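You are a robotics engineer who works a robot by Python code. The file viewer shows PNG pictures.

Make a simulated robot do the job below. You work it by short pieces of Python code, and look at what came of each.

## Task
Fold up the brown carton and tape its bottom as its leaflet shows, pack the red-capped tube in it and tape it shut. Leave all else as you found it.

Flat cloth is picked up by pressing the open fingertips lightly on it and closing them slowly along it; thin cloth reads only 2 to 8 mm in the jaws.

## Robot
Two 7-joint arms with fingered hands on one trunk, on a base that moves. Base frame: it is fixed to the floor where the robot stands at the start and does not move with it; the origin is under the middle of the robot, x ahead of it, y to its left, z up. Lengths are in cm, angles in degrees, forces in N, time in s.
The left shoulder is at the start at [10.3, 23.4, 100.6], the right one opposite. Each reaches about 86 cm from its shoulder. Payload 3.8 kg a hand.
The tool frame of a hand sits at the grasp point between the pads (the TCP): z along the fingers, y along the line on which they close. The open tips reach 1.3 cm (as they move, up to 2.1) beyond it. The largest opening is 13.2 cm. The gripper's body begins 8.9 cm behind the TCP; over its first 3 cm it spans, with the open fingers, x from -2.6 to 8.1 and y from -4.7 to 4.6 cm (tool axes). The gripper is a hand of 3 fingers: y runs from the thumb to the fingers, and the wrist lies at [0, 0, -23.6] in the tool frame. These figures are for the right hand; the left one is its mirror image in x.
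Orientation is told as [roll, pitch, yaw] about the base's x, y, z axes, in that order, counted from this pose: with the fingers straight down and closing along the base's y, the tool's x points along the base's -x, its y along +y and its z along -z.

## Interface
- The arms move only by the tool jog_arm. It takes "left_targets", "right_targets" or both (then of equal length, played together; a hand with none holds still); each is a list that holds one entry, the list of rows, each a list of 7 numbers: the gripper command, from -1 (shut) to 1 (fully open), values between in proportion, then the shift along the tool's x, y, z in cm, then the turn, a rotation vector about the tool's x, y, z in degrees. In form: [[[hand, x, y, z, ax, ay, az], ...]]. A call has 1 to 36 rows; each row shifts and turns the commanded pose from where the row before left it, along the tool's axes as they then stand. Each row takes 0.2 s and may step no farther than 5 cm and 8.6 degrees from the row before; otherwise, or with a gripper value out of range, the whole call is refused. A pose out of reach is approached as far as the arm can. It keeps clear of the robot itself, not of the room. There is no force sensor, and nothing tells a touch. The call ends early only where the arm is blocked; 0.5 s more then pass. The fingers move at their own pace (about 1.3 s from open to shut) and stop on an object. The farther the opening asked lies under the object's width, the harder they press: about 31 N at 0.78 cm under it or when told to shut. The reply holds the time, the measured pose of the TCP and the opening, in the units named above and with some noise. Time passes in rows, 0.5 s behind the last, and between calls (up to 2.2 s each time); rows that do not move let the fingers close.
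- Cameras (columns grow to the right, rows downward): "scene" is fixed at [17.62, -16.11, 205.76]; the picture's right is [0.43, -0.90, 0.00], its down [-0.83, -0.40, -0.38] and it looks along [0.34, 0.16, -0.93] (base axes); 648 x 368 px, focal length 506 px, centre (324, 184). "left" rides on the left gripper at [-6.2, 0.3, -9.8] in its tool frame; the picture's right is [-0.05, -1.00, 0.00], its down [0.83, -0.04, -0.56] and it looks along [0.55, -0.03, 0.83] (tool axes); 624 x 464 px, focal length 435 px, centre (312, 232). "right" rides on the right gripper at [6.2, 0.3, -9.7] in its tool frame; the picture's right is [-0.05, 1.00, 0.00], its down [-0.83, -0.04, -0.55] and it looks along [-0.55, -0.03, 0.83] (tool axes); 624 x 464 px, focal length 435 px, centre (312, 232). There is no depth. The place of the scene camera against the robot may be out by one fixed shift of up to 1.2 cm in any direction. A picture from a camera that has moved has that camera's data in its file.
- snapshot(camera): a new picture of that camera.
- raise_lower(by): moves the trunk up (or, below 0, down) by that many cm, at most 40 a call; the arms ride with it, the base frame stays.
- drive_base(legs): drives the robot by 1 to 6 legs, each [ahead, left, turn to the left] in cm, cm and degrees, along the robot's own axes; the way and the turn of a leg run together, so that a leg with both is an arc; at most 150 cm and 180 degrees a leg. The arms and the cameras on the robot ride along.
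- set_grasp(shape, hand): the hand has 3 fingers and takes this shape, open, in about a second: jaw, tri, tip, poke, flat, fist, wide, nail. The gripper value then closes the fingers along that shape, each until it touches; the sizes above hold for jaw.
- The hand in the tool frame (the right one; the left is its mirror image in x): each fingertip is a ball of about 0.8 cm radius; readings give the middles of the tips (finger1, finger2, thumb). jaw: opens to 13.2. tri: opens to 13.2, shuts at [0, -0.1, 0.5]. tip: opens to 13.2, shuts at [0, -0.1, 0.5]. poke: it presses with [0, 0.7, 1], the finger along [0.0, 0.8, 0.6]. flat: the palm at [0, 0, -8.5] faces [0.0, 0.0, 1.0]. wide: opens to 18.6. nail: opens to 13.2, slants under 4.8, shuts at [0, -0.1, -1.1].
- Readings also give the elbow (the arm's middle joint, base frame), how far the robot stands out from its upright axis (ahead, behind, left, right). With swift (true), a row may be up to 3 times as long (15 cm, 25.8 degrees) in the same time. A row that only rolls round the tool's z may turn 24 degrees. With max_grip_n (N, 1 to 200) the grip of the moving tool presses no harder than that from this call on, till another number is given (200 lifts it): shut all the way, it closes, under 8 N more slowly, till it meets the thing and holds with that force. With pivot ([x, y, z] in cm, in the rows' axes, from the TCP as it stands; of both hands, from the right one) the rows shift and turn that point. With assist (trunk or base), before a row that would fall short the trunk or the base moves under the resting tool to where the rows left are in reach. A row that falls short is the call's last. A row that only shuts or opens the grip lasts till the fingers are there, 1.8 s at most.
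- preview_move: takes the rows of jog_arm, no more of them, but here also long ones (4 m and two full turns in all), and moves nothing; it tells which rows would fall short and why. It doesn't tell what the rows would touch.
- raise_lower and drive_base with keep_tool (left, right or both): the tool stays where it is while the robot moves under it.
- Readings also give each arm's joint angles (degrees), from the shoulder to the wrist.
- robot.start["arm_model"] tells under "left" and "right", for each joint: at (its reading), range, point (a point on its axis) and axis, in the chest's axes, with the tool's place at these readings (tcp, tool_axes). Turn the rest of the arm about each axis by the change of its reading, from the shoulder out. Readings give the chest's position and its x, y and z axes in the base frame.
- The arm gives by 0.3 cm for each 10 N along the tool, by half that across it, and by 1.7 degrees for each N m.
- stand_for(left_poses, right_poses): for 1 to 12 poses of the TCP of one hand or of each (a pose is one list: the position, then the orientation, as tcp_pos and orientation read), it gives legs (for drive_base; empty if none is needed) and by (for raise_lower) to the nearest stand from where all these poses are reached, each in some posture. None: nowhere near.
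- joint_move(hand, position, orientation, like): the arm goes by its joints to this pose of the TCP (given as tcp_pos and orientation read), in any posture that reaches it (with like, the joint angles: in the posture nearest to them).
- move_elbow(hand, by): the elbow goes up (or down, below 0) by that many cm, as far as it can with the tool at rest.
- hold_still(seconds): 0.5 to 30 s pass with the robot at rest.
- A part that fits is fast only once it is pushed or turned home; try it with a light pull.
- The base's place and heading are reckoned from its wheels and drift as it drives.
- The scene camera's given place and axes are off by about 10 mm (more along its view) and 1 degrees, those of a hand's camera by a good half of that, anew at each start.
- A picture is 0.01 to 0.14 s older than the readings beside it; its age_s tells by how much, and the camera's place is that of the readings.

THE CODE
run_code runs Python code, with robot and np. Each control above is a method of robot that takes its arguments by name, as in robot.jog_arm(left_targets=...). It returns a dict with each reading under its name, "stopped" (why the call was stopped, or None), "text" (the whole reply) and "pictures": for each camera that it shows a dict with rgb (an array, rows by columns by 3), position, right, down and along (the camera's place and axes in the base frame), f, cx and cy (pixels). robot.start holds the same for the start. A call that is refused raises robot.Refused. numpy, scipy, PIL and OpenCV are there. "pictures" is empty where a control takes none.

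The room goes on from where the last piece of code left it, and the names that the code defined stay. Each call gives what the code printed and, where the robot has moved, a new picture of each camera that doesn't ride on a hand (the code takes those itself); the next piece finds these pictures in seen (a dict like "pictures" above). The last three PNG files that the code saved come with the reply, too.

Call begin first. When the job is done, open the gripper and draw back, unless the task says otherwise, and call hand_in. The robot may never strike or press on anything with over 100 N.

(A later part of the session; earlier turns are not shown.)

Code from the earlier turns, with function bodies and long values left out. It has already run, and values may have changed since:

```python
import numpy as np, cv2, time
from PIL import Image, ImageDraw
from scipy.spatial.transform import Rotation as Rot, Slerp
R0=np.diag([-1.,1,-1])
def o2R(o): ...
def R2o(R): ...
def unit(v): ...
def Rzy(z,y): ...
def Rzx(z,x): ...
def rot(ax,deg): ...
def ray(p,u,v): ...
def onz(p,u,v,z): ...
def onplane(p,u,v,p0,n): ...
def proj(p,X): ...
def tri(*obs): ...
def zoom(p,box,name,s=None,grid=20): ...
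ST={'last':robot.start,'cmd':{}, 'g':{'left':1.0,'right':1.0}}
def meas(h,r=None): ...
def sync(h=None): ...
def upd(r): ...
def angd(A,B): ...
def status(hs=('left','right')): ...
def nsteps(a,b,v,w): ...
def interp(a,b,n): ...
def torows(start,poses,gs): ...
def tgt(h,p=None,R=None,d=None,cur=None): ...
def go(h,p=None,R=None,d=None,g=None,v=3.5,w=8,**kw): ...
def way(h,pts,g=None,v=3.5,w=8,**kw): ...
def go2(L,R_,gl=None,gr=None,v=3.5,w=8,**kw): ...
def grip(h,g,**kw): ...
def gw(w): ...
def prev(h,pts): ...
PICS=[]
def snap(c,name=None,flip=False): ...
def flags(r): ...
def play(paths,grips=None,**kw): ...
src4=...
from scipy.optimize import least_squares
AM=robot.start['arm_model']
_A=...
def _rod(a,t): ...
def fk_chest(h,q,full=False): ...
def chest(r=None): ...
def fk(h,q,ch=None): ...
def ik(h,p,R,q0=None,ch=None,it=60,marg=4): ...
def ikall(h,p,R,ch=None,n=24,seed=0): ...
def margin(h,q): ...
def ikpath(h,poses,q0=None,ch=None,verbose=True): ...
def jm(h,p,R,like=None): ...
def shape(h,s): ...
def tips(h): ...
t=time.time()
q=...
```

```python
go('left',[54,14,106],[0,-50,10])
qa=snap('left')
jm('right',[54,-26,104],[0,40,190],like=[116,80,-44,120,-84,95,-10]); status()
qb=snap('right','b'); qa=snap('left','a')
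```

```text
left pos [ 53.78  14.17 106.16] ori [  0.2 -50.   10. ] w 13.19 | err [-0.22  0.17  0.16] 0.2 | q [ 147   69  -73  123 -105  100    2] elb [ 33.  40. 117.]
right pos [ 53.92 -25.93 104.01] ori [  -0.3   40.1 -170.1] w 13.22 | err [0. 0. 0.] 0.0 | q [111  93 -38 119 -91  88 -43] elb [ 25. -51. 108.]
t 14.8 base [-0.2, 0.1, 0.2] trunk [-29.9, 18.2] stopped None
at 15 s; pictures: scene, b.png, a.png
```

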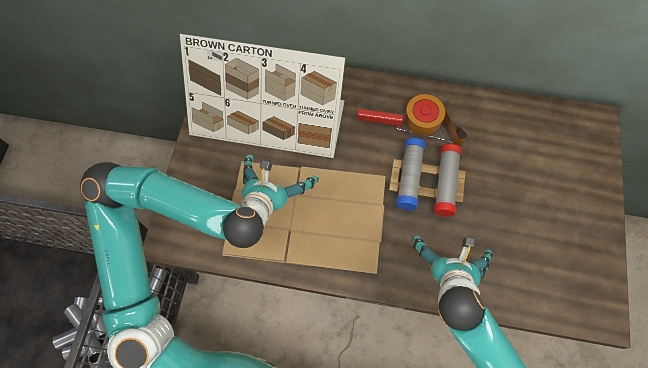

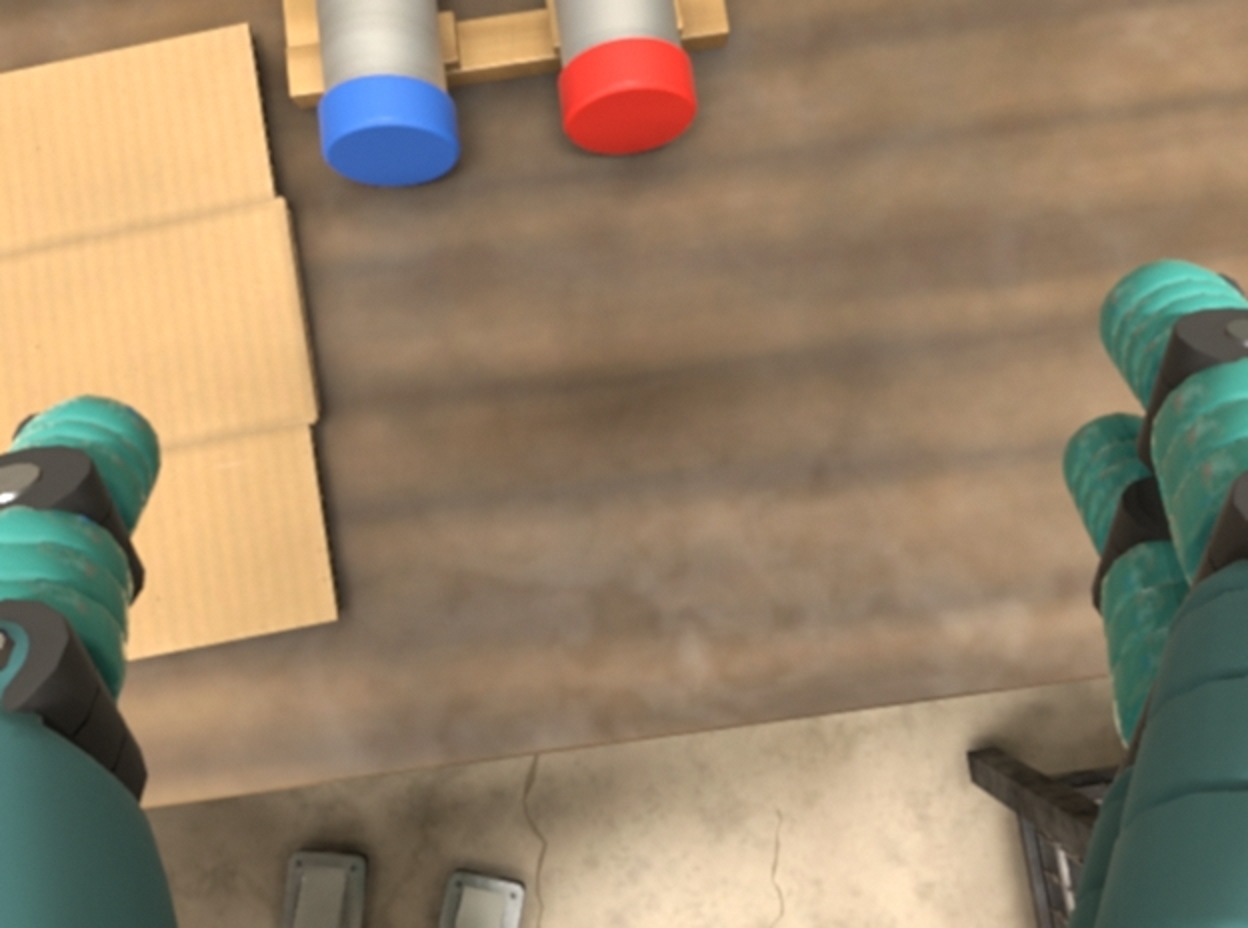

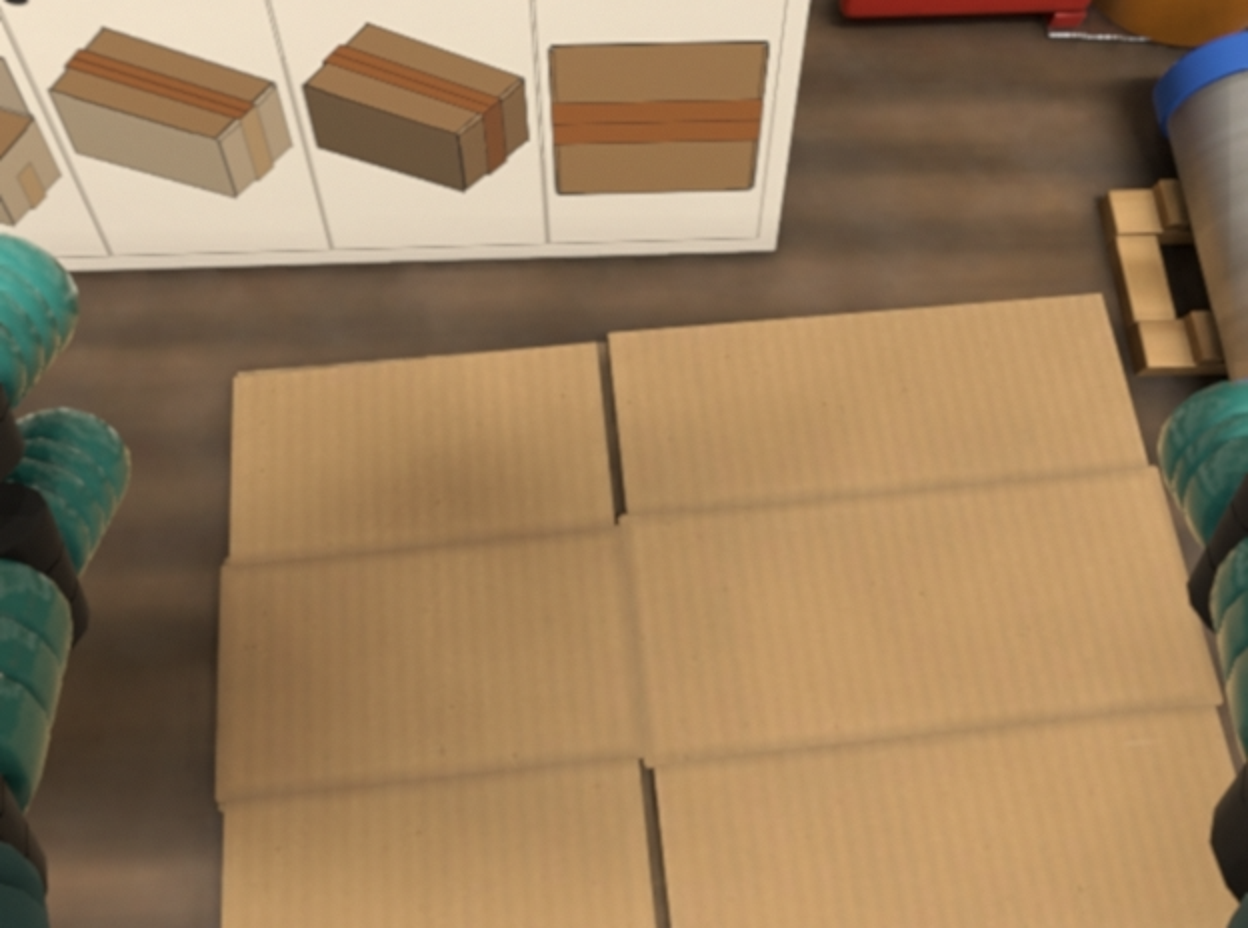

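```python
src5=r'''
CAMT={}
for h in ['left','right']:
    ps=[q for q in PICS if q['cam']==h]
    q=ps[-1]; p,R=q['pose']
    CAMT[h]=(R.T@(q['position']-p),R.T@np.column_stack([q['right'],q['down'],q['along']]))
def lookpose(h,campos,target,up):
    al=unit(np.array(target,float)-campos); C=Rzy(al,-np.array(up,float))
    t,M=CAMT[h]; R=C@M.T; u,s,vt=np.linalg.svd(R); R=u@vt
    return np.array(campos,float)-R@t,R
def hd(a): return np.array([np.cos(np.radians(a)),np.sin(np.radians(a)),0])
'''
open('h5.py','w').write(src5); exec(src5)
print(CAMT)
VL=[([52,8,118],[55,7,78],10),([50,18,116],[55,8,78],-35),([56,2,114],[55,7,78],-70),([48,-2,116],[56,7,78],35),([58,12,114],[52,6,78],-10)]
P=[lookpose('left',c,t,hd(a)) for c,t,a in VL]
for p,R in P: print(p,R2o(R))
ikpath('left',P);
VR=[([52,2,118],[55,7,78],15),([50,-10,116],[55,6,78],55),([56,4,114],[55,7,78],90),([50,6,116],[56,7,78],-10),([58,-2,114],[52,6,78],30)]
P2=[lookpose('right',c,t,hd(a)) for c,t,a in VR]
for p,R in P2: print(p,R2o(R))
ikpath('right',P2);
```

```text
{'left': (array([-6.2 ,  0.25, -9.8 ]), array([[-0.05,  0.83,  0.55],
       [-1.  , -0.04, -0.03],
       [-0.  , -0.55,  0.83]])), 'right': (array([ 6.33,  0.28, -9.68]), array([[-0.05, -0.83, -0.55],
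       [ 1.  , -0.05, -0.03],
       [-0.  , -0.56,  0.83]]))}
[ 53.12   7.83 106.46] [ -0.45 -37.71   7.99]
[ 51.72  14.99 104.93] [ -8.66 -47.97 -30.47]
[ 55.84   3.37 102.48] [  2.79 -25.61 -73.81]
[ 50.5    0.82 105.03] [ 10.12 -50.17  25.37]
[ 56.39  10.14 102.67] [-10.72 -26.2   -7.85]
[150  59 -73 109 -93 101  -2] 0.0 0.0 elb [ 35.  35. 118.]
[129  96 -61 124 -77  61 -58] 0.0 0.0 elb [ 24.  51. 111.]
[135  60 -66  89 -70  85 -98] 0.0 0.0 elb [ 38.  37. 112.]
[164  32 -94  95 -89 111  26] 0.0 0.0 elb [ 34.  19. 124.]
[144  71 -78 103 -78  79 -34] 0.0 0.0 elb [ 33.  41. 116.]
[ 52.97   3.42 106.56] [  -5.15   39.79 -165.87]
[ 51.48  -5.49 105.45] [  -9.32   56.21 -130.96]
[ 55.72   5.06 102.48] [  0.24  38.53 -87.39]
[ 51.9    6.25 104.59] [ -1.51  42.39 171.32]
[ 56.25   0.5  102.84] [ -16.39   31.53 -156.02]
[ 136   46  -54  105 -103   97  -18] 0.0 0.0 elb [ 40. -30. 113.]
[106  77 -34 120 -82  61 -69] 0.0 0.0 elb [ 32. -47. 104.]
[ 123   45  -48   78  -71   86 -117] 0.0 0.0 elb [ 41. -31. 106.]
[ 149   34  -72   97 -103  105    9] 0.0 0.1 elb [ 38. -21. 118.]
[131  58 -59  98 -84  78 -44] 0.0 0.0 elb [ 38. -36. 111.]
at 15 s; pictures: none, as the robot has not moved
```

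```python
CALL=[];CALR=[]
for p,R in P:
    go('left',p,R); upd(robot.hold_still(seconds=0.5)); CALL.append(snap('left'))
go('left',[44,32,104],[0,-35,0])
for p,R in P2:
    go('right',p,R); upd(robot.hold_still(seconds=0.5)); CALR.append(snap('right'))
go('right',[48,-28,104],[0,35,190]); status()
SC=snap('scene')
W=np.vstack([np.hstack([q['rgb'] for q in CALL[:3]]),np.hstack([q['rgb'] for q in CALR[:3]])]); Image.fromarray(W).resize((1248,618)).save('a.png')
zoom(SC,(200,140,410,290),'b.png',grid=10)
```

```text
left pos [ 43.9   31.75 104.02] ori [  0.1 -34.8   0.1] w 13.19 | err [-0.1  -0.25  0.02] 0.3 | q [142 112 -64 131 -78  92 -37] elb [ 15.  54. 110.]
right pos [ 47.98 -27.85 104.  ] ori [   0.1   34.7 -169.7] w 13.22 | err [-0.02  0.15  0.  ] 0.4 | q [124 103 -48 124 -79  89 -44] elb [ 20. -52. 110.]
t 43.6 base [-0.2, 0.1, 0.2] trunk [-29.9, 18.2] stopped None
at 44 s; pictures: scene, a.png, b.png
```

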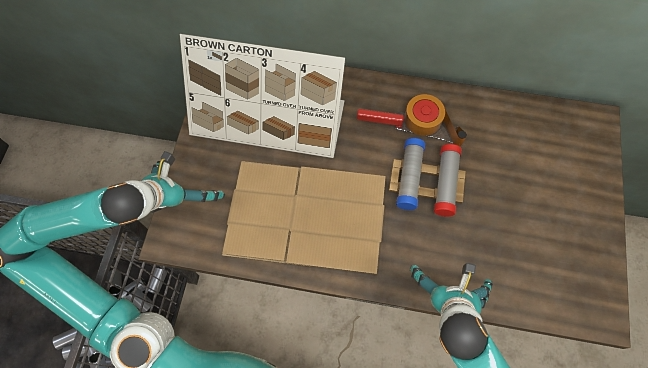

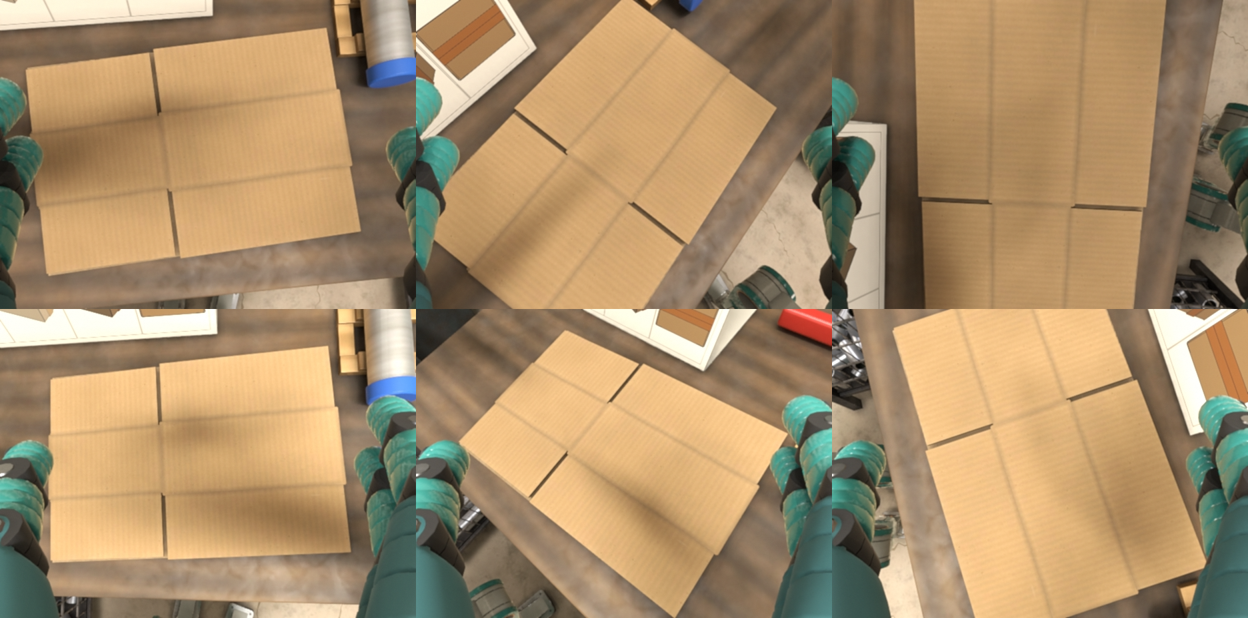

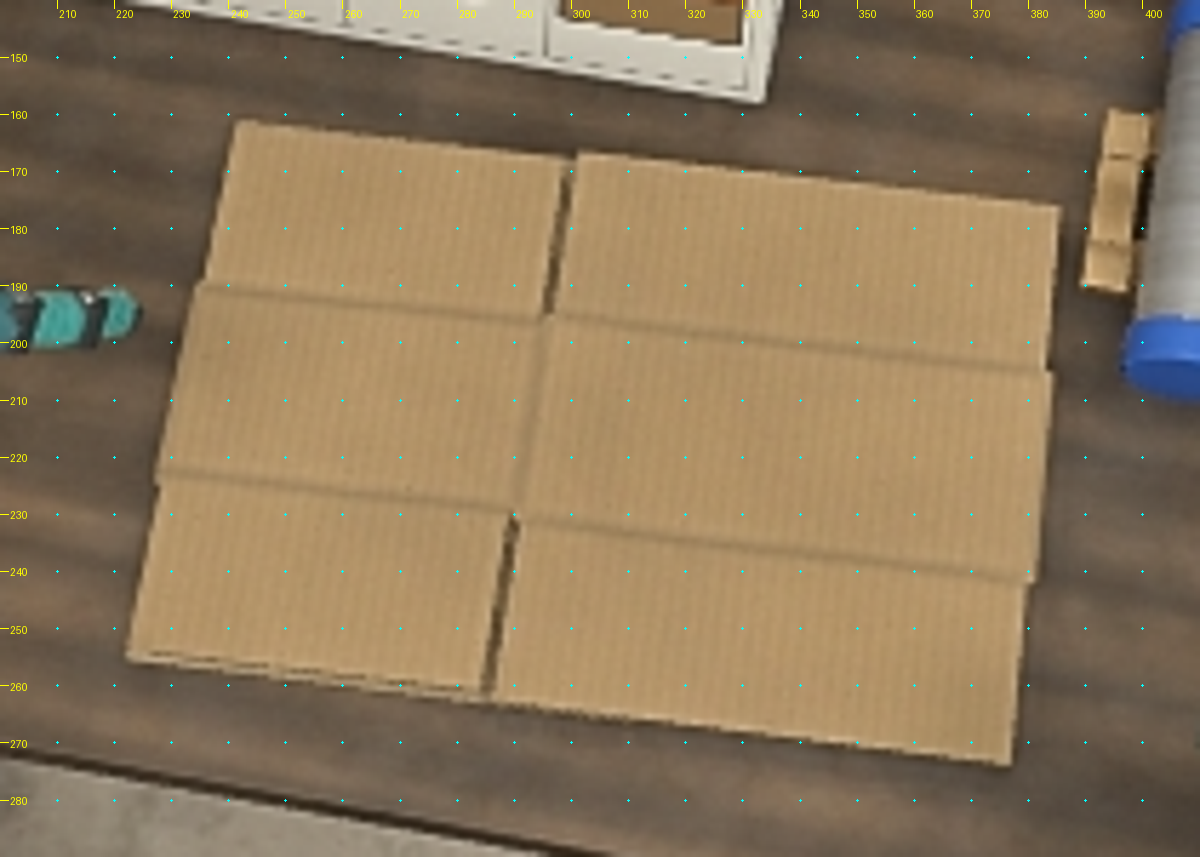

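```python
ref=CALL[0]
px={'fl':(40,102),'fsl':(226,80),'fsr':(231,73),'fr':(488,44),'mfr':(506,136),'mnr':(527,249),'nr':(540,346),'nsr':(268,385),'nl':(73,411),'sf':(237,170),'sn':(254,284),'lf':(319,22)}
Z=78.8
def patch(p,X,half=2.0,res=0.05):
    n=int(half/res); g=np.arange(-n,n+1)*res; xx,yy=np.meshgrid(g,g)
    P=np.stack([X[0]+xx,X[1]+yy,np.full_like(xx,X[2])],-1); uv=proj(p,P.reshape(-1,3)).reshape(*xx.shape,2).astype(np.float32)-0.5
    im=p['rgb'].astype(np.float32).mean(2)
    return cv2.remap(im,uv[...,0],uv[...,1],cv2.INTER_CUBIC,borderValue=0)
X0={k:onz(ref,*v,Z) for k,v in px.items()}
views=CALL+CALR+[SC]
OBS=[]
for k,X in X0.items():
    T=patch(ref,X,1.3); line=k
    for i,p in enumerate(views):
        uv=proj(p,X)
        if not(12<uv[0]<p['cx']*2-12 and 12<uv[1]<p['cy']*2-12): line+='   -  '; continue
        hs=3.0 if p['cam']!='scene' else 5
        I=patch(p,X,hs); m=cv2.matchTemplate(I,T,cv2.TM_CCOEFF_NORMED); _,mx,_,loc=cv2.minMaxLoc(m)
        off=(np.array(loc)-(m.shape[0]-1)/2)*0.05
        line+=' %.2f(%.1f,%.1f)'%(mx,*off)
        if mx>0.93 or (p['cam']=='scene' and mx>0.85): OBS.append((k,i,proj(p,X+np.r_[off,0])))
    print(line)
print(len(OBS))
```

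```text
fl 1.00(0.0,0.0)   -     -   0.99(0.0,0.1)   -   1.00(-0.8,-0.8) 0.99(-0.8,-0.7)   -     -     -   0.98(-1.0,-3.7)
fsl 1.00(0.0,0.0) 0.98(-0.2,-0.3) 0.99(-0.5,0.2) 0.99(0.2,0.2) 0.98(-0.1,0.1) 0.99(-0.9,0.0) 0.97(-0.8,0.4) 0.99(-0.9,0.1) 1.00(-0.7,0.2)   -   0.97(-1.3,-2.9)
fsr 1.00(0.0,0.0) 0.98(-0.2,-0.3) 0.99(-0.5,0.2) 0.99(0.2,0.2) 0.98(-0.1,0.1) 1.00(-0.9,0.1) 0.98(-0.8,0.4) 0.99(-0.9,0.1) 1.00(-0.7,0.2)   -   0.98(-1.3,-2.9)
fr 1.00(0.0,0.0)   -     -   0.99(0.1,0.2)   -   0.99(-1.0,1.2) 0.96(-0.8,1.5) 0.91(-1.1,1.2)   -     -   0.96(-1.6,-1.5)
mfr 1.00(0.0,0.0) 1.00(-0.2,-0.4)   -   1.00(0.1,0.2) 1.00(-0.1,-0.1) 1.00(-0.5,1.2) 0.99(-0.4,1.5) 0.99(-0.6,1.2) 1.00(-0.3,1.4) 0.85(1.7,-1.3) 0.99(-1.1,-1.4)
mnr 1.00(0.0,0.0) 1.00(-0.2,-0.4)   -   1.00(0.1,0.3) 1.00(-0.2,-0.2) 0.98(0.0,1.2) 0.98(0.0,1.5)   -   0.99(0.2,1.3) 0.95(-0.2,1.4) 0.98(-0.6,-1.4)
nr 1.00(0.0,0.0) 1.00(-0.2,-0.4)   -     -   1.00(-0.2,-0.2) 0.93(0.4,1.2)   -     -   0.77(1.7,1.7) 0.98(0.1,1.4) 0.97(0.1,-1.2)
nsr 1.00(0.0,0.0) 0.93(-0.2,-0.4) 0.98(-0.6,0.2) 0.89(0.1,0.2) 0.97(-0.2,0.1) 0.98(0.4,0.1) 0.91(0.4,0.4) 0.99(0.3,0.2) 0.91(0.5,0.2) 0.97(0.2,0.3) 0.83(0.1,-2.7)
nl 1.00(0.0,0.0)   -     -   0.80(1.2,-1.0)   -   0.85(0.3,-0.7) 0.98(0.5,-0.7) 1.00(0.5,-0.7)   -   0.92(0.3,-0.7) 0.96(-0.2,-3.6)
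sf 1.00(0.0,0.0) 0.98(-0.2,-0.3) 0.97(-0.5,0.2) 0.97(0.2,0.2) 0.87(-0.2,0.1) 0.94(-0.5,0.1) 0.96(-0.4,0.4) 0.96(-0.5,0.1) 0.97(-0.3,0.2) 0.95(-0.7,0.2) 0.94(-0.8,-2.9)
sn 1.00(0.0,0.0) 0.98(-0.2,-0.3) 0.97(-0.6,0.2) 0.96(0.1,0.2) 0.98(-0.2,0.1) 0.96(0.0,0.1) 0.97(0.1,0.4) 0.98(-0.1,0.1) 0.90(0.2,0.2) 0.97(-0.2,0.2) 0.95(-0.2,-2.8)
lf 1.00(0.0,0.0) 0.97(-0.2,-0.2) 0.99(-0.5,0.2) 0.99(0.0,0.1)   -   0.99(-1.1,0.4) 0.97(-1.1,0.5) 0.98(-1.1,0.5) 1.00(-1.0,0.6)   -   0.98(-1.6,-2.5)
93
at 44 s; pictures: none, as the robot has not moved
```

```python
keys=list(X0)
def corr(p,d):
    C=np.column_stack([p['right'],p['down'],p['along']]); C2=C@Rot.from_rotvec(np.radians(d[3:6])).as_matrix()
    q=dict(p); q['position']=p['position']+C@d[:3]; q['right'],q['down'],q['along']=C2.T
    if len(d)>6: q['f']=p['f']*(1+d[6]/100)
    return q
cams=['left','right','scene']
def res(x,NP=6):
    D={c:x[NP*i:NP*i+NP] for i,c in enumerate(cams)}; X=x[3*NP:].reshape(-1,3)
    V=[corr(p,D[p['cam']]) for p in views]
    r=[(proj(V[i],X[keys.index(k)])-uv)/(1.0 if V[i]['cam']!='scene' else 0.4) for k,i,uv in OBS]
    pri=np.r_[x[:NP]/0.8,x[NP:2*NP]/0.8,x[2*NP:3*NP]/1.3]
    return np.r_[np.ravel(r),pri]
for NP in (7,6):
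    x0=np.r_[np.zeros(3*NP),np.ravel([X0[k] for k in keys])]
    s=least_squares(res,x0,loss='soft_l1',args=(NP,))
    print(s.x[:3*NP].reshape(3,NP)); r=res(s.x,NP)[:-3*NP].reshape(-1,2); print('rms',np.sqrt((r**2).mean()),np.median(abs(r)))
XP=dict(zip(keys,s.x[18:].reshape(-1,3)))
for k in keys: print(k,XP[k])
for i in range(len(views)): print(i,np.mean([r[j] for j,o in enumerate(OBS) if o[1]==i],0))
```

```text
[[-0.09 -0.07  1.17 -0.22 -0.29  0.18 -0.28]
 [ 0.17  0.15 -0.47  0.21 -0.2   0.82 -0.05]
 [-0.67 -1.71 -0.4  -0.02 -0.64  0.73 -0.53]]
rms 0.642678057410467 0.2980500275536144
[[-0.1  -0.06  1.14 -0.21 -0.27  0.19]
 [ 0.17  0.14 -0.42  0.2  -0.2   0.83]
 [-0.66 -1.67 -0.84 -0.01 -0.64  0.74]]
rms 0.6464334053803653 0.30039850048038375
fl [61.83 32.86 78.97]
fsl [66.54 17.18 79.5 ]
fsr [67.25 16.85 79.52]
fr [73.92 -5.22 79.74]
mfr [66.04 -8.03 79.56]
mnr [ 56.44 -11.3   79.51]
nr [ 48.37 -13.5   79.64]
nsr [41.21  8.92 79.24]
nl [36.39 24.68 78.87]
sf [58.83 14.73 79.58]
sn [49.41 11.52 79.52]
lf [73.4  10.05 79.22]
0 [0.04 0.33]
1 [-0.34  0.27]
2 [-0.45 -0.08]
3 [-0.07 -0.74]
4 [ 1.   -0.06]
5 [-0.75 -0.27]
6 [0.03 0.3 ]
7 [-0.11 -0.01]
8 [2.19 0.54]
9 [ 0.34 -0.66]
10 [-0.01 -0.02]
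at 44 s; pictures: none, as the robot has not moved
```

```python
CORR={c:s.x[6*i:6*i+6].copy() for i,c in enumerate(cams)}
src6=r'''
def corr(p,d):
    C=np.column_stack([p['right'],p['down'],p['along']]); C2=C@Rot.from_rotvec(np.radians(d[3:6])).as_matrix()
    q=dict(p); q['position']=p['position']+C@d[:3]; q['right'],q['down'],q['along']=C2.T
    return q
def snap(c,name=None,flip=False,s=1.6):
    r=robot.snapshot(camera=c); q=r['pictures'][c]
    upd(r); raw=q; q=corr(q,CORR[c]); q['cam']=c; q['raw']=raw
    if c!='scene': q['pose']=meas(c)
    PICS.append(q); q['id']=len(PICS)-1
    if name:
        im=Image.fromarray(q['rgb'])
        if flip: im=im.rotate(180)
        im.resize((int(im.width*s),int(im.height*s)),Image.BICUBIC).save(name+'.png')
    return q
def probe(h,d,step=0.2,n=15,thr=0.2,verbose=True):
    d=unit(d); e0=None
    for i in range(n):
        go(h,d=d*step); e=(ST['cmd'][h][0]-meas(h)[0])@d
        if e0 is None: e0=e
        if verbose: print('cmd',ST['cmd'][h][0],'meas',meas(h)[0],'e %.2f'%e)
        if e-e0>thr: return True
    return False
'''
open('h6.py','w').write(src6); exec(src6)
go('right',[54,-30,88],[0,0,196],g=-1); grip('right',-1); status(['right']); print(ST['last']['right_fingertips'])
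go('right',[54,-30,81.2],v=2)
probe('right',[0,0,-1],step=0.2,n=14,thr=0.25); print(tips('right'))
go('right',d=[0,0,6])
```

```text
right pos [ 54.26 -30.13  87.92] ori [  -0.1    0.1 -164.1] w 3.63 | err [ 0.26 -0.13 -0.08] 0.2 | q [113  82 -62  96 -80 100 -63] elb [ 31. -48. 106.]
t 47.6 base [-0.2, 0.1, 0.2] trunk [-29.9, 18.2] stopped None
[[1.23, 2.41, 0.65], [-1.24, 2.41, 0.58], [-0.01, -3.19, 0.54]]
cmd [ 54. -30.  81.] meas [ 54.2  -30.18  80.95] e -0.05
cmd [ 54.  -30.   80.8] meas [ 54.16 -30.08  80.76] e -0.04
cmd [ 54.  -30.   80.6] meas [ 53.93 -30.25  80.62] e 0.02
cmd [ 54.  -30.   80.4] meas [ 54.09 -30.18  80.43] e 0.03
cmd [ 54.  -30.   80.2] meas [ 54.03 -30.16  80.14] e -0.06
cmd [ 54. -30.  80.] meas [ 54.14 -30.17  79.95] e -0.05
cmd [ 54.  -30.   79.8] meas [ 54.05 -30.07  79.67] e -0.13
cmd [ 54.  -30.   79.6] meas [ 54.07 -30.13  79.58] e -0.02
cmd [ 54.  -30.   79.4] meas [ 54.15 -30.15  79.49] e 0.09
cmd [ 54.  -30.   79.2] meas [ 54.03 -30.07  79.11] e -0.09
cmd [ 54. -30.  79.] meas [ 54.03 -30.09  79.09] e 0.09
cmd [ 54.  -30.   78.8] meas [ 54.03 -30.11  79.07] e 0.27
[[ 55.17 -29.58  78.89]
 [ 52.82 -30.37  79.01]
 [ 54.05 -30.    78.95]]
at 58 s; pictures: scene
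```

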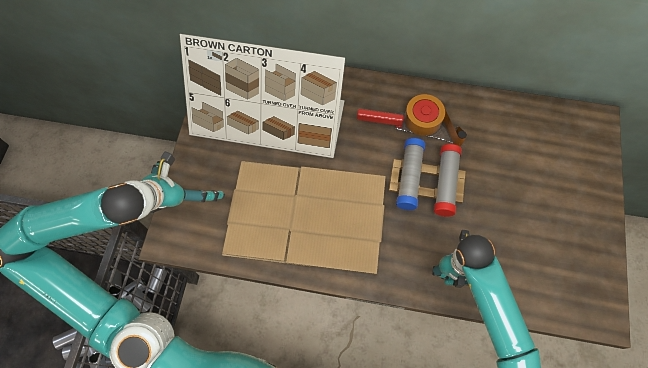

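```python
print(ST['last']['right_fingertips'],ST['last']['right_width'])
# low view of the near edge of the carton, from the right front
p,R=lookpose('right',[36,-22,92],[44,0,79],[0,0,1]); print(p,R2o(R)); ikpath('right',[(p,R)])
p,R=lookpose('right',[52,-32,91],[56,-8,79],[0,0,1]); print(p,R2o(R)); ikpath('right',[(p,R)])
q=snap('right','a')
```

```text
[[1.24, -0.2, 0.18], [-1.23, -0.08, 0.06], [0.05, -0.1, 0.12]] 0.0
[ 39.51 -12.46  86.47] [147.1   84.41  37.13]
[  54  101  -59  136 -127  -38  -82] 0.0 0.1 elb [ 18. -55. 102.]
[ 53.75 -21.73  85.97] [157.95  81.92  58.43]
[ 165  119 -143  121  -17   33 -168] 7.2 32.3 elb [ 13. -55. 105.]
at 58 s; pictures: a.png
```

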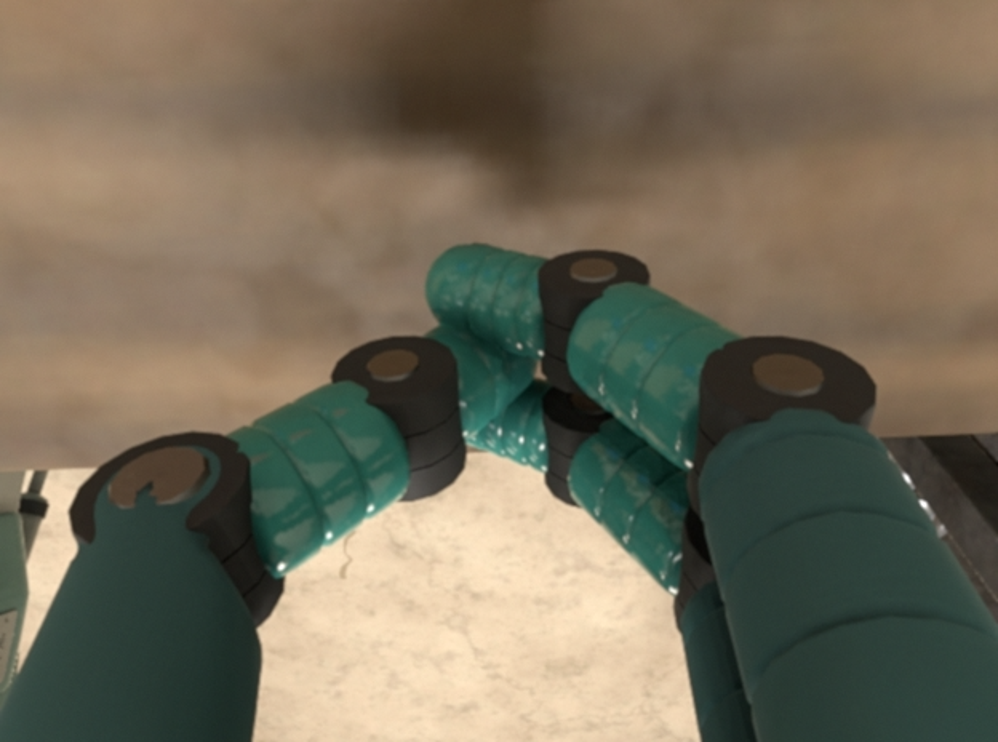

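```python
for q in PICS[:6]: print(q['id'],q['cam'],q['position'])
GA=corr(PICS[2],CORR['left']);GB=corr(PICS[3],CORR['left']); SCc=corr(SC,CORR['scene'])
for nm,a,b in [('hub',(653,281),(643,279)),('roller',(863,291),(911,276)),('blade',(822,274),(856,256)),('plate',(570,439),(552,495)),('hend_top_far',(349,437),(253,535)),('hend_top_near',(357,455),(268,560)),('hfront_near',(586,371),(566,408)),('rack1',(676,567),(703,668)),('rack2',(781,728),(869,895)),('carton',(708,673),(765,827))]:
    print(nm,*tri((GA,a[0]/2,a[1]/2),(GB,b[0]/2,b[1]/2)))
zoom(GB,(350,90,490,200),'a.png',grid=10)
```

```text
0 left [ 41.41  17.12 112.32]
1 left [ 47.59  20.36 120.4 ]
2 left [ 58.57   4.22 117.11]
3 left [ 69.72   2.78 111.61]
4 left [ 50.26  13.93 117.18]
5 right [ 52.61 -26.49 115.49]
hub [97.49 -8.8  82.38] [0.04 0.04]
roller [ 93.82 -20.62  82.76] [0.04 0.04]
blade [ 95.91 -18.91  82.58] [0.05 0.05]
plate [90.03 -2.2  78.21] [0.05 0.05]
hend_top_far [88.9   9.18 82.62] [0.08 0.08]
hend_top_near [87.96  8.89 82.25] [0.05 0.05]
hfront_near [92.31 -3.58 81.11] [0.07 0.07]
rack1 [80.67 -5.68 78.16] [0.11 0.11]
rack2 [71.38 -7.94 78.52] [0.05 0.05]
carton [74.41 -5.35 79.08] [0.08 0.08]
at 58 s; pictures: a.png
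```

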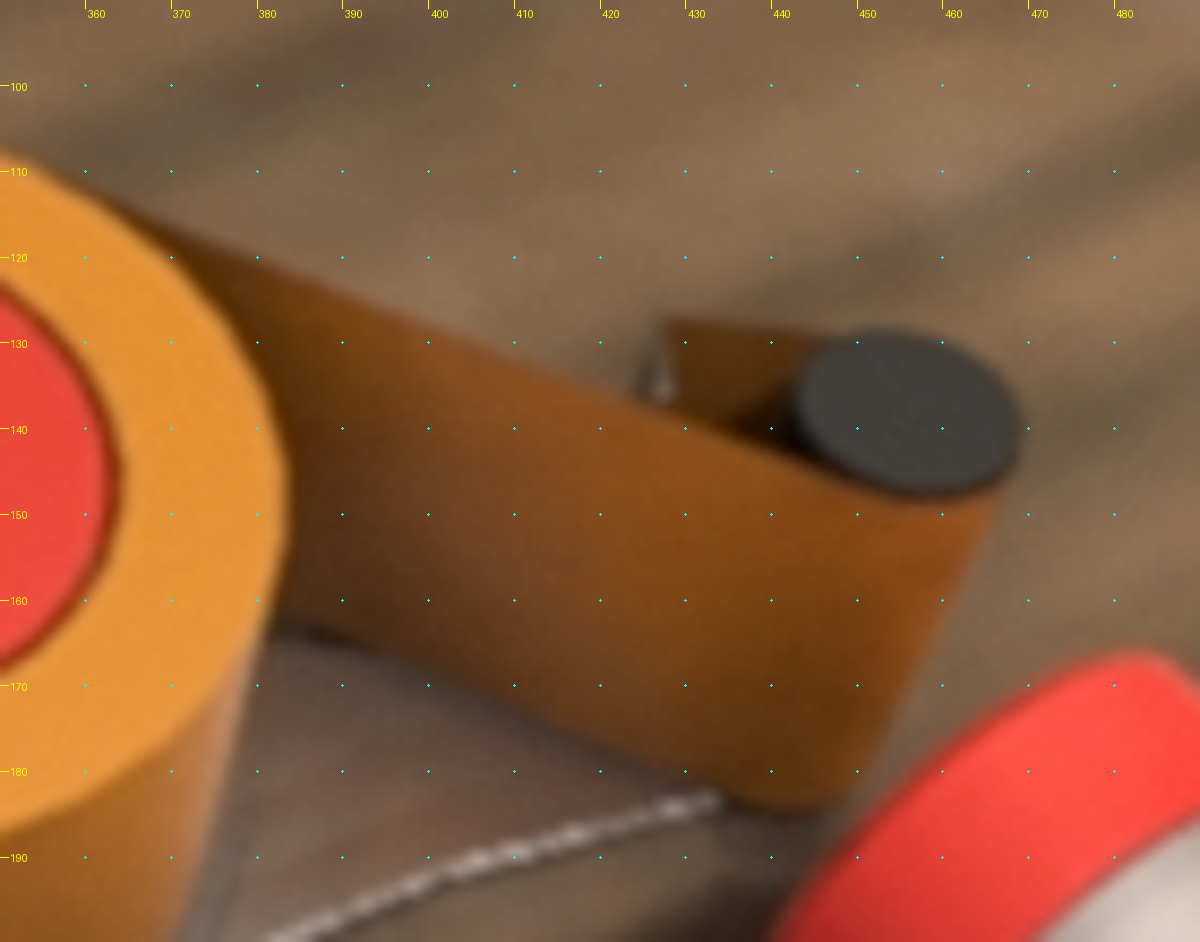

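```python
ZT=78.1
E={nm:onz(SCc,*uv,ZT) for nm,uv in dict(nr=(630,347),fr=(619,106),n1=(200,271.3),n2=(296,287.5),l1=(140,258),l2=(186,116),f1=(347,67),lb=(189,135),rb=(334,157)).items()}
for k,v in E.items(): print(k,v)
d=E['nr']-E['n1']; print(np.degrees(np.arctan2(d[0],-d[1]))); d=E['fr']-E['f1']; print(np.degrees(np.arctan2(d[0],-d[1])))
go('right',[50,-26,95],[0,35,200],g=1)
p,R=lookpose('right',[38,-20,94],[45,0,79],[0,0,1]); print(p,R2o(R)); prev('right',[(p,R)])
```

```text
nr [ 57.95 -75.97  78.1 ]
fr [123.85 -58.49  78.1 ]
n1 [30.04 28.05 78.1 ]
n2 [36.77  3.65 78.1 ]
l1 [26.45 44.15 78.1 ]
l2 [68.17 55.21 78.1 ]
f1 [103.41  19.23  78.1 ]
lb [63.12 51.16 78.1 ]
rb [74.21 10.18 78.1 ]
15.019633184485912
14.7299955808851
[ 41.17 -11.04  87.4 ] [ 62.77  86.6  -46.34]
every row is in reach
right fingertips at the last pose, as now bent (base frame): [[48.4, -13.0, 88.9], [48.4, -13.1, 86.5], [34.3, -8.3, 86.9]]
at 59 s; pictures: scene
```

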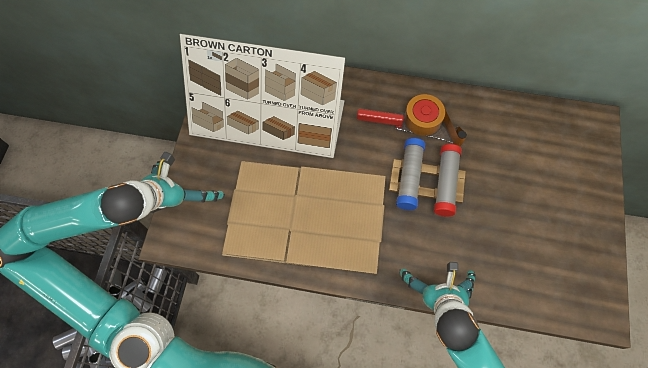

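```python
go('right',p,R); status(['right']); q=snap('right','a',s=2)
```

```text
right pos [ 41.38 -11.08  87.52] ori [ 61.1  86.7 -48. ] w 13.04 | err [ 0.21 -0.04  0.12] 0.1 | q [  25   42   11  135  -75   50 -138] elb [ 10. -45.  74.]
t 62.9 base [-0.2, 0.1, 0.2] trunk [-29.9, 18.2] stopped None
at 63 s; pictures: scene, a.png
```

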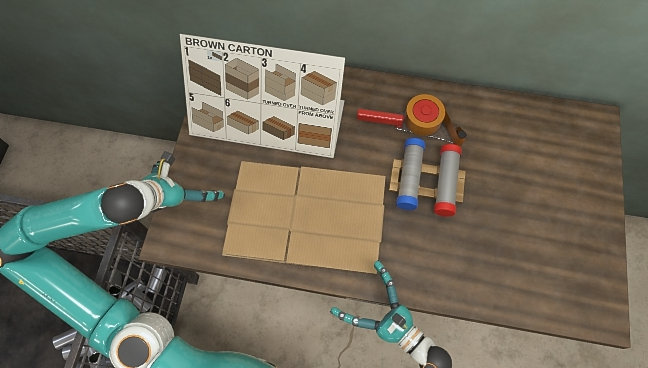

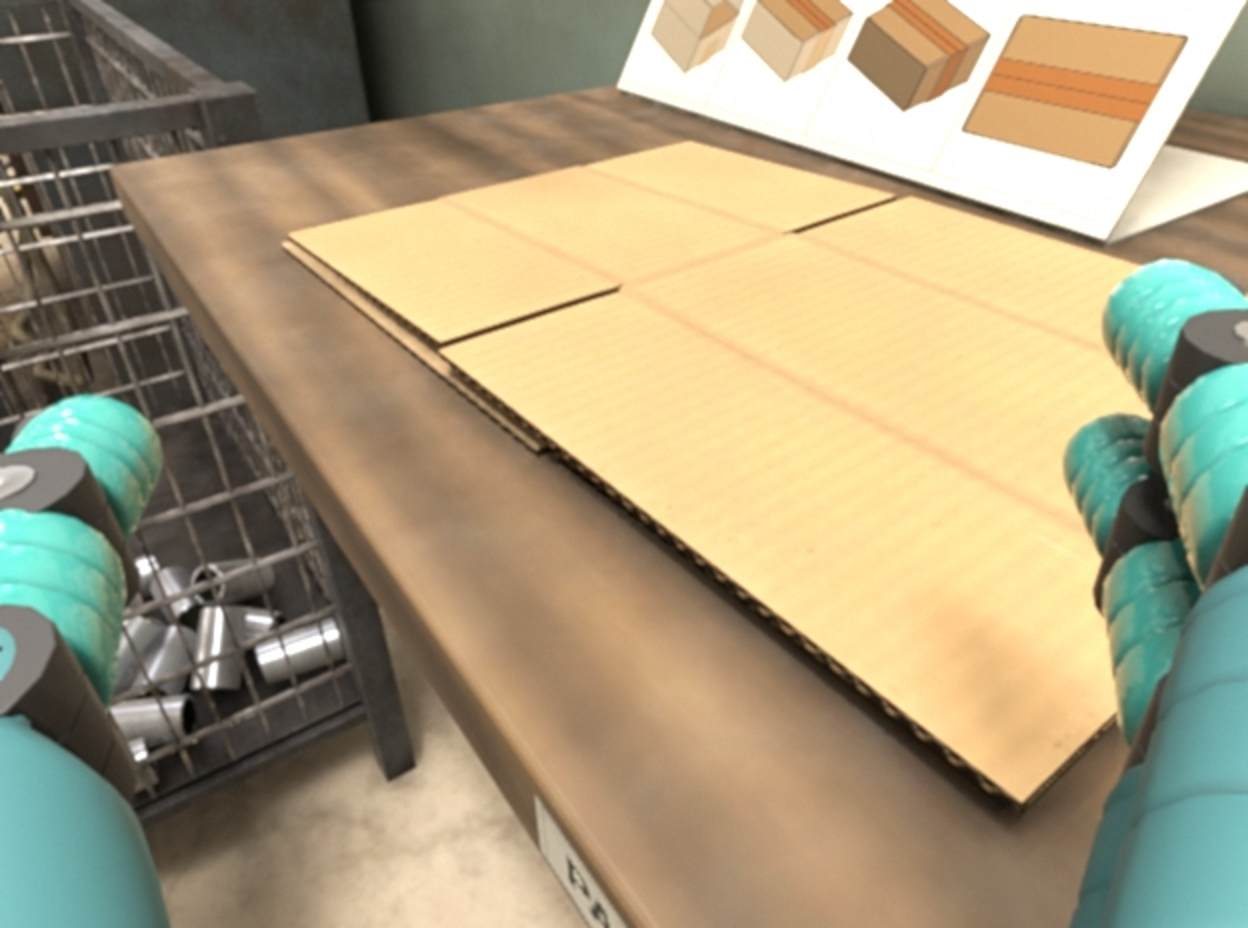

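```python
way('right',[([44,-20,96],None),([44,-26,100],[0,35,195])]); status(['right'])
r=upd(robot.move_elbow(hand='right',by=20)); sync(); status(['right'])
print(robot.stand_for(right_poses=[[90,2,81,0,0,105]])['text'])
print(robot.stand_for(right_poses=[[90,2,81,0,0,-75]])['text'])
```

```text
right pos [ 44.08 -26.03  99.96] ori [   0.    35.1 -165.5] w 13.04 | err [ 0.08 -0.03 -0.04] 0.5 | q [ 17 111  54 131 -77  80 -43] elb [ 16. -54. 110.]
t 66.2 base [-0.2, 0.1, 0.2] trunk [-29.9, 18.2] stopped None
right pos [ 44.08 -25.99  99.93] ori [   0.2   34.9 -165.2] w 13.04 | err [0. 0. 0.] 0.0 | q [-36 111 105 130 -81  80 -43] elb [ 16. -54. 111.]
t 68.8 base [-0.2, 0.1, 0.2] trunk [-29.9, 18.2] stopped None
legs: [[37.5, 0.0, 0.0], [0.0, 0.0, 15.0]]
by: 10.0
legs: [[37.5, 0.0, 0.0], [0.0, 0.0, 15.0]]
by: 10.0
at 69 s; pictures: scene
```

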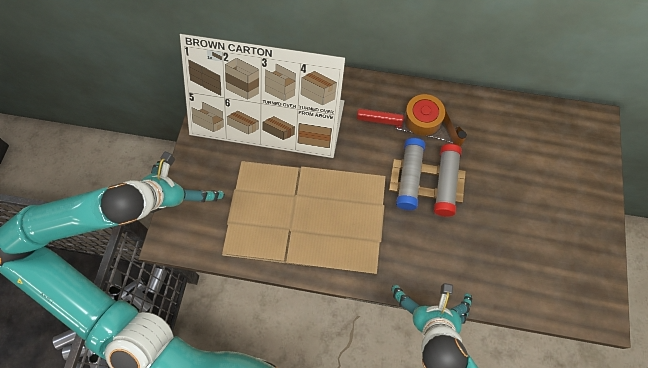

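```python
jm('right',[50,-22,102],[0,35,195],like=[124,85,-48,120,-79,89,-35]); status(['right'])
go('left',[48,26,102],[0,-35,10])
def chs():
    c,C=chest(); r=ST['last']; print('chest',c,'bow %.1f'%np.degrees(np.arcsin(C[0,2]*np.cos(0)+0*C[1,2])),r['stands out'],r['trunk travel left (down, up)'])
chs()
for by in (-8,16,8,-16):
    upd(robot.raise_lower(by=by)); chs()
sync(); status()
```

```text
right pos [ 50.11 -22.04 101.89] ori [  -0.1   35.  -165. ] w 13.04 | err [0. 0. 0.] 0.0 | q [118  92 -45 126 -85  89 -39] elb [ 25. -50. 110.]
t 74.6 base [-0.2, 0.1, 0.2] trunk [-30.3, 17.9] stopped None
chest [  5.5   -0.   100.42] bow 32.4 [54.4, 28.9, 56.7, 57.3] [-30.3, 17.9]
chest [ 7.01 -0.06 92.69] bow 37.0 [54.3, 30.1, 57.0, 57.0] [-22.3, 25.9]
chest [  4.03  -0.07 108.03] bow 26.1 [54.4, 28.0, 56.1, 56.3] [-38.3, 9.9]
chest [ -0.18  -0.04 116.93] bow 11.9 [54.5, 28.0, 55.5, 55.7] [-46.3, 1.9]
chest [  5.52  -0.01 100.43] bow 32.3 [54.4, 28.9, 56.2, 56.4] [-30.3, 17.9]
left pos [ 47.9   26.23 102.01] ori [  0.2 -34.8   9.9] w 13.19 | err [0. 0. 0.] 0.0 | q [106  82 -24 129 -94 115 -14] elb [ 29.  49. 106.]
right pos [ 50.01 -22.05 102.09] ori [   0.   35. -165.] w 13.04 | err [0. 0. 0.] 0.0 | q [101  80 -20 124 -91 104 -39] elb [ 30. -49. 104.]
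t 84.4 base [-0.2, 0.1, 0.2] trunk [-30.3, 17.9] stopped None
at 84 s; pictures: scene
```

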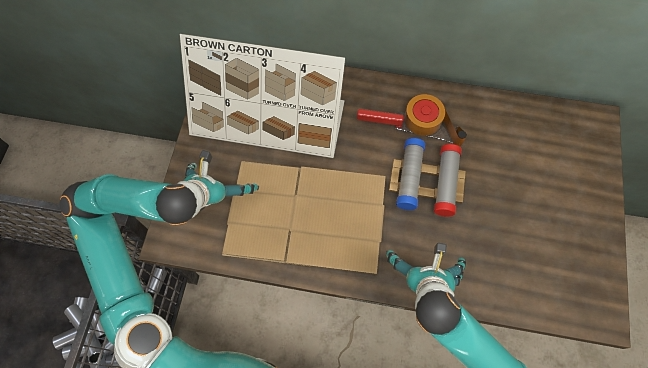

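```python
upd(robot.raise_lower(by=5)); 
r=upd(robot.drive_base(legs=[[2,-6,0],[0,0,17]])); sync(); print(r['text'][-400:]); status()
qL=snap('left','a'); qR=snap('right','b')
```

```text
], [-1.16, 7.34, 0.46], [0.0, -7.52, 0.48]]
right_joint angles: [97.7, 78.4, -20.8, 123.1, -92.3, 103.1, -39.7]
right_elbow: [44.44, -44.02, 109.17]
trunk travel left (down, up): [-35.4, 12.7]
robot x, y, heading: [1.92, -6.16, 17.3]
stands out: [54.3, 28.0, 55.9, 56.2]
chest position: [6.35, -4.67, 105.34]
chest axes: [[0.8385, 0.2573, -0.4804], [-0.2933, 0.956, 0.0002], [0.4593, 0.1408, 0.8771]]
left pos [ 39.98  33.25 107.04] ori [  0.  -34.8  27. ] w 13.19 | err [0. 0. 0.] 0.0 | q [102  80 -24 127 -95 115 -16] elb [ 16.  49. 111.]
right pos [ 56.17 -12.31 107.06] ori [   0.    35.1 -147.9] w 13.04 | err [0. 0. 0.] 0.0 | q [ 98  78 -21 123 -92 103 -40] elb [ 44. -44. 109.]
t 88.0 base [1.92, -6.16, 17.3] trunk [-35.4, 12.7] stopped None
at 88 s; pictures: scene, a.png, b.png
```

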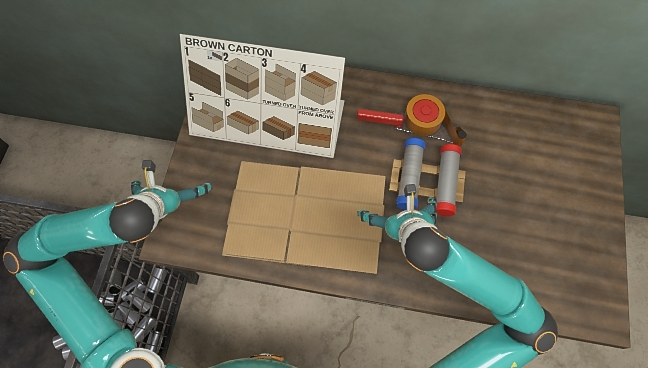

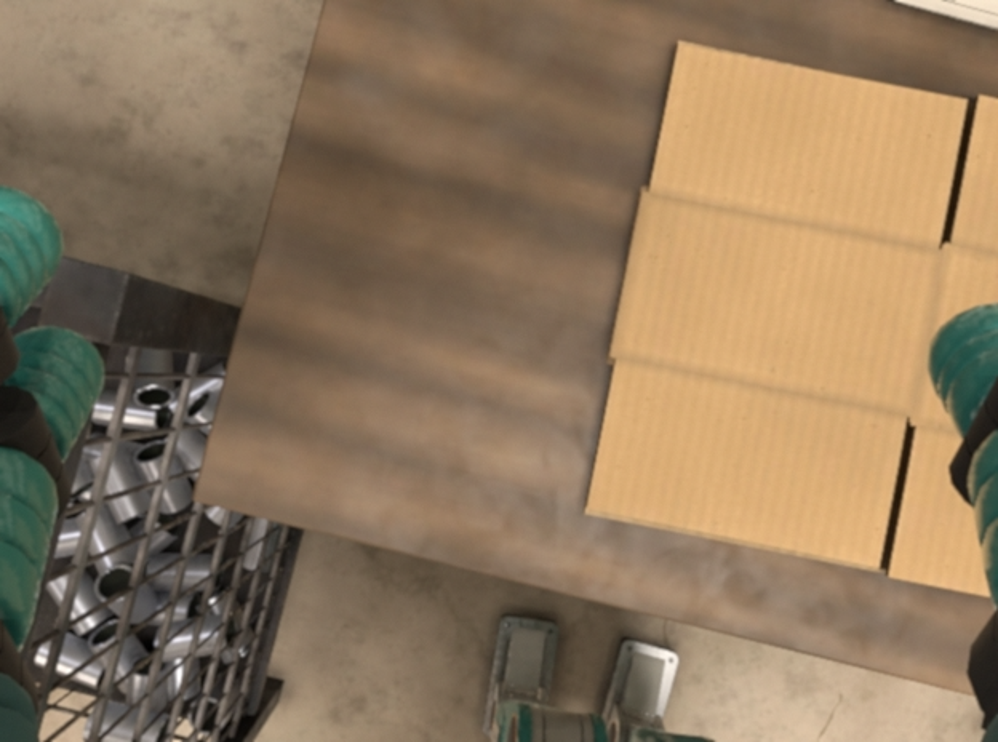

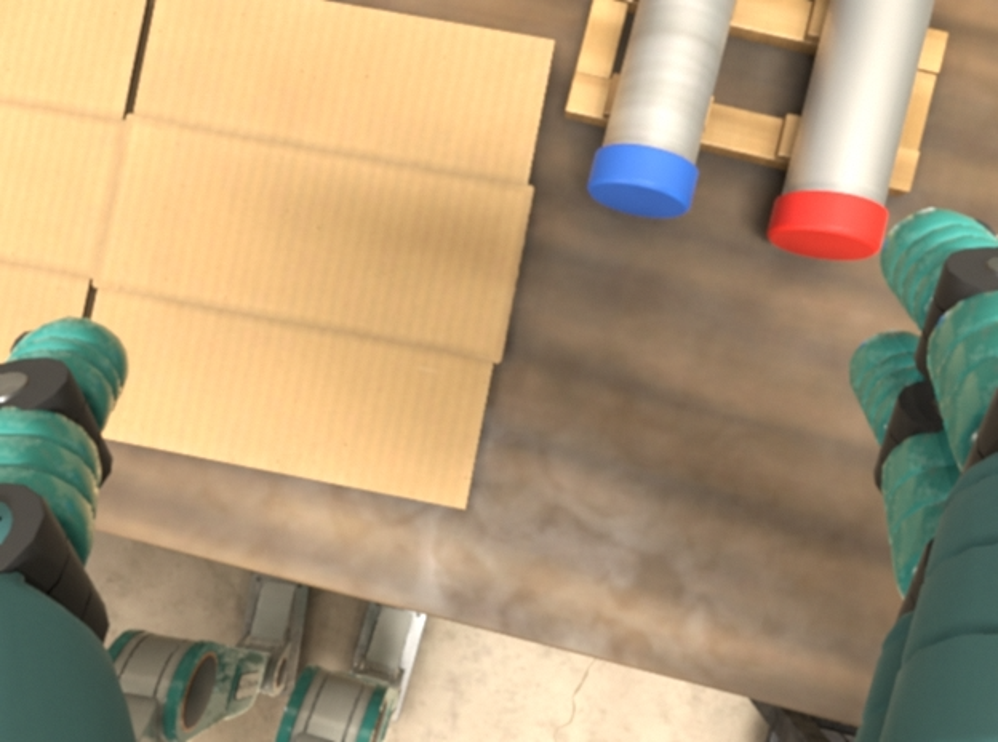

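```python
src7=r'''
H=15.0; TM=rot([0,0,1],H); U,V,Zv=TM.T
def W(u,v=None,z=None):
    return TM@np.array([u,v,z] if v is not None else u,float)
def T(p): return np.array(p,float)@TM
def WR(R): return TM@R
def Tzy(z,y): return TM@Rzy(z,y)
def Tzx(z,x): return TM@Rzx(z,x)
def st(hs=('left','right')):
    r=ST['last']
    for h in hs:
        p,R=meas(h); cp,cR=ST['cmd'][h]
        print(h[0].upper(),'T',T(p),'z',T(R[:,2]),'y',T(R[:,1]),'w',r[h+'_width'],'| err',T(p-cp),'%.1f'%angd(R,cR),'| q',np.round(r[h+'_joint angles']).astype(int),'elb',np.round(T(r[h+'_elbow'])))
def pz(p,u,v,z,s=1.6): return T(onz(p,u/s,v/s,z))
def t3(*obs,s=1.6):
    X,e=tri(*[(p,u/s,v/s) for p,u,v in obs]); return T(X),e
'''
open('h7.py','w').write(src7); exec(src7)
for k in XP: print(k,T(XP[k]))
print('fl',pz(qL,679,41,78.9),'nl',pz(qL,586,513,78.8),'fr',pz(qR,554,40,79.6),'nr',pz(qR,466,508,79.6))
print('edge',pz(qL,196,500,ZT),pz(qL,960,688,ZT),pz(qR,110,533,ZT),pz(qR,850,724,ZT))
print('blue',pz(qR,640,200,81),'red',pz(qR,826,240,81), 'rack',pz(qR,566,113,ZT),pz(qR,910,192,ZT))
st()
```

```text
fl [68.23 15.74 78.97]
fsl [68.72 -0.63 79.5 ]
fsr [69.32 -1.12 79.52]
fr [ 70.05 -24.17  79.74]
mfr [ 61.71 -24.85  79.56]
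mnr [ 51.59 -25.52  79.51]
nr [ 43.23 -25.56  79.64]
nsr [42.12 -2.05 79.24]
nl [41.54 14.42 78.87]
sf [60.64 -1.   79.58]
sn [50.71 -1.66 79.52]
lf [73.5  -9.29 79.22]
fl [68.03 16.06 78.9 ] nl [41.15 14.67 78.8 ] fr [ 70.36 -24.13  79.6 ] nr [ 43.33 -25.59  79.6 ]
edge [36.48 35.86 78.1 ] [36.58 -8.64 78.1 ] [36.47 -5.32 78.1 ] [ 36.48 -49.75  78.1 ]
blue [ 62.12 -30.87  81.  ] red [ 62.3  -41.08  81.  ] rack [ 67.03 -25.73  78.1 ] [ 67.02 -46.19  78.1 ]
L T [ 47.22  21.77 107.04] z [ 0.56  0.12 -0.82] y [-0.21  0.98  0.  ] w 13.19 | err [0. 0. 0.] 0.0 | q [102  80 -24 127 -95 115 -16] elb [ 28.  43. 111.]
R T [ 51.07 -26.43 107.06] z [ 0.55  0.17 -0.82] y [ 0.29 -0.96  0.  ] w 13.04 | err [0. 0. 0.] 0.0 | q [ 98  78 -21 123 -92 103 -40] elb [ 32. -54. 109.]
at 88 s; pictures: none, as the robot has not moved
```

```python
G1=corr(PICS[1],CORR['left'])
print(t3((G1,508,51.5),(SCc,345,57),s=1),t3((G1,457.5,365),(SCc,334,157.5),s=1),t3((G1,43.5,348),(SCc,189,135),s=1))
def RL(tilt=0,yaw=0,side=0):
    # left natural pose: fingers tilted forward by tilt, to the left by side, turned by yaw (table frame)
    return TM@rot([0,0,1],yaw)@rot([1,0,0],side)@rot([0,1,0],-tilt)@R0
def RR(tilt=0,yaw=0,side=0):
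    return TM@rot([0,0,1],yaw)@rot([1,0,0],side)@rot([0,1,0],-tilt)@rot([0,0,1],180)@R0
go2((W(64,7,92),RL(25)),(W(65,-16,92),RR(25)),gl=-1,gr=-1)
go2((W(71.5,7,84),RL(25)),(W(72.8,-16,84),RR(25)),v=2.5); st()
qL=snap('left','a'); 
```

```text
(array([ 89.19,  -9.49, 104.34]), array([0., 0.])) (array([73.96, -9.42, 78.13]), array([0.18, 0.18])) (array([73.8 , 32.88, 78.64]), array([0.14, 0.14]))
L T [71.5   7.19 83.92] z [ 0.42  0.   -0.91] y [-0.  1.  0.] w 3.82 | err [-0.    0.19 -0.08] 0.2 | q [ 104   42  -60   71 -118   80  -42] elb [ 39.  27. 103.]
R T [ 72.77 -15.97  84.01] z [ 0.42 -0.   -0.91] y [ 0. -1.  0.] w 3.41 | err [-0.03  0.03  0.01] 0.3 | q [ 100   41  -53   69 -124   84  -42] elb [ 42. -36. 101.]
at 92 s; pictures: scene, a.png
```

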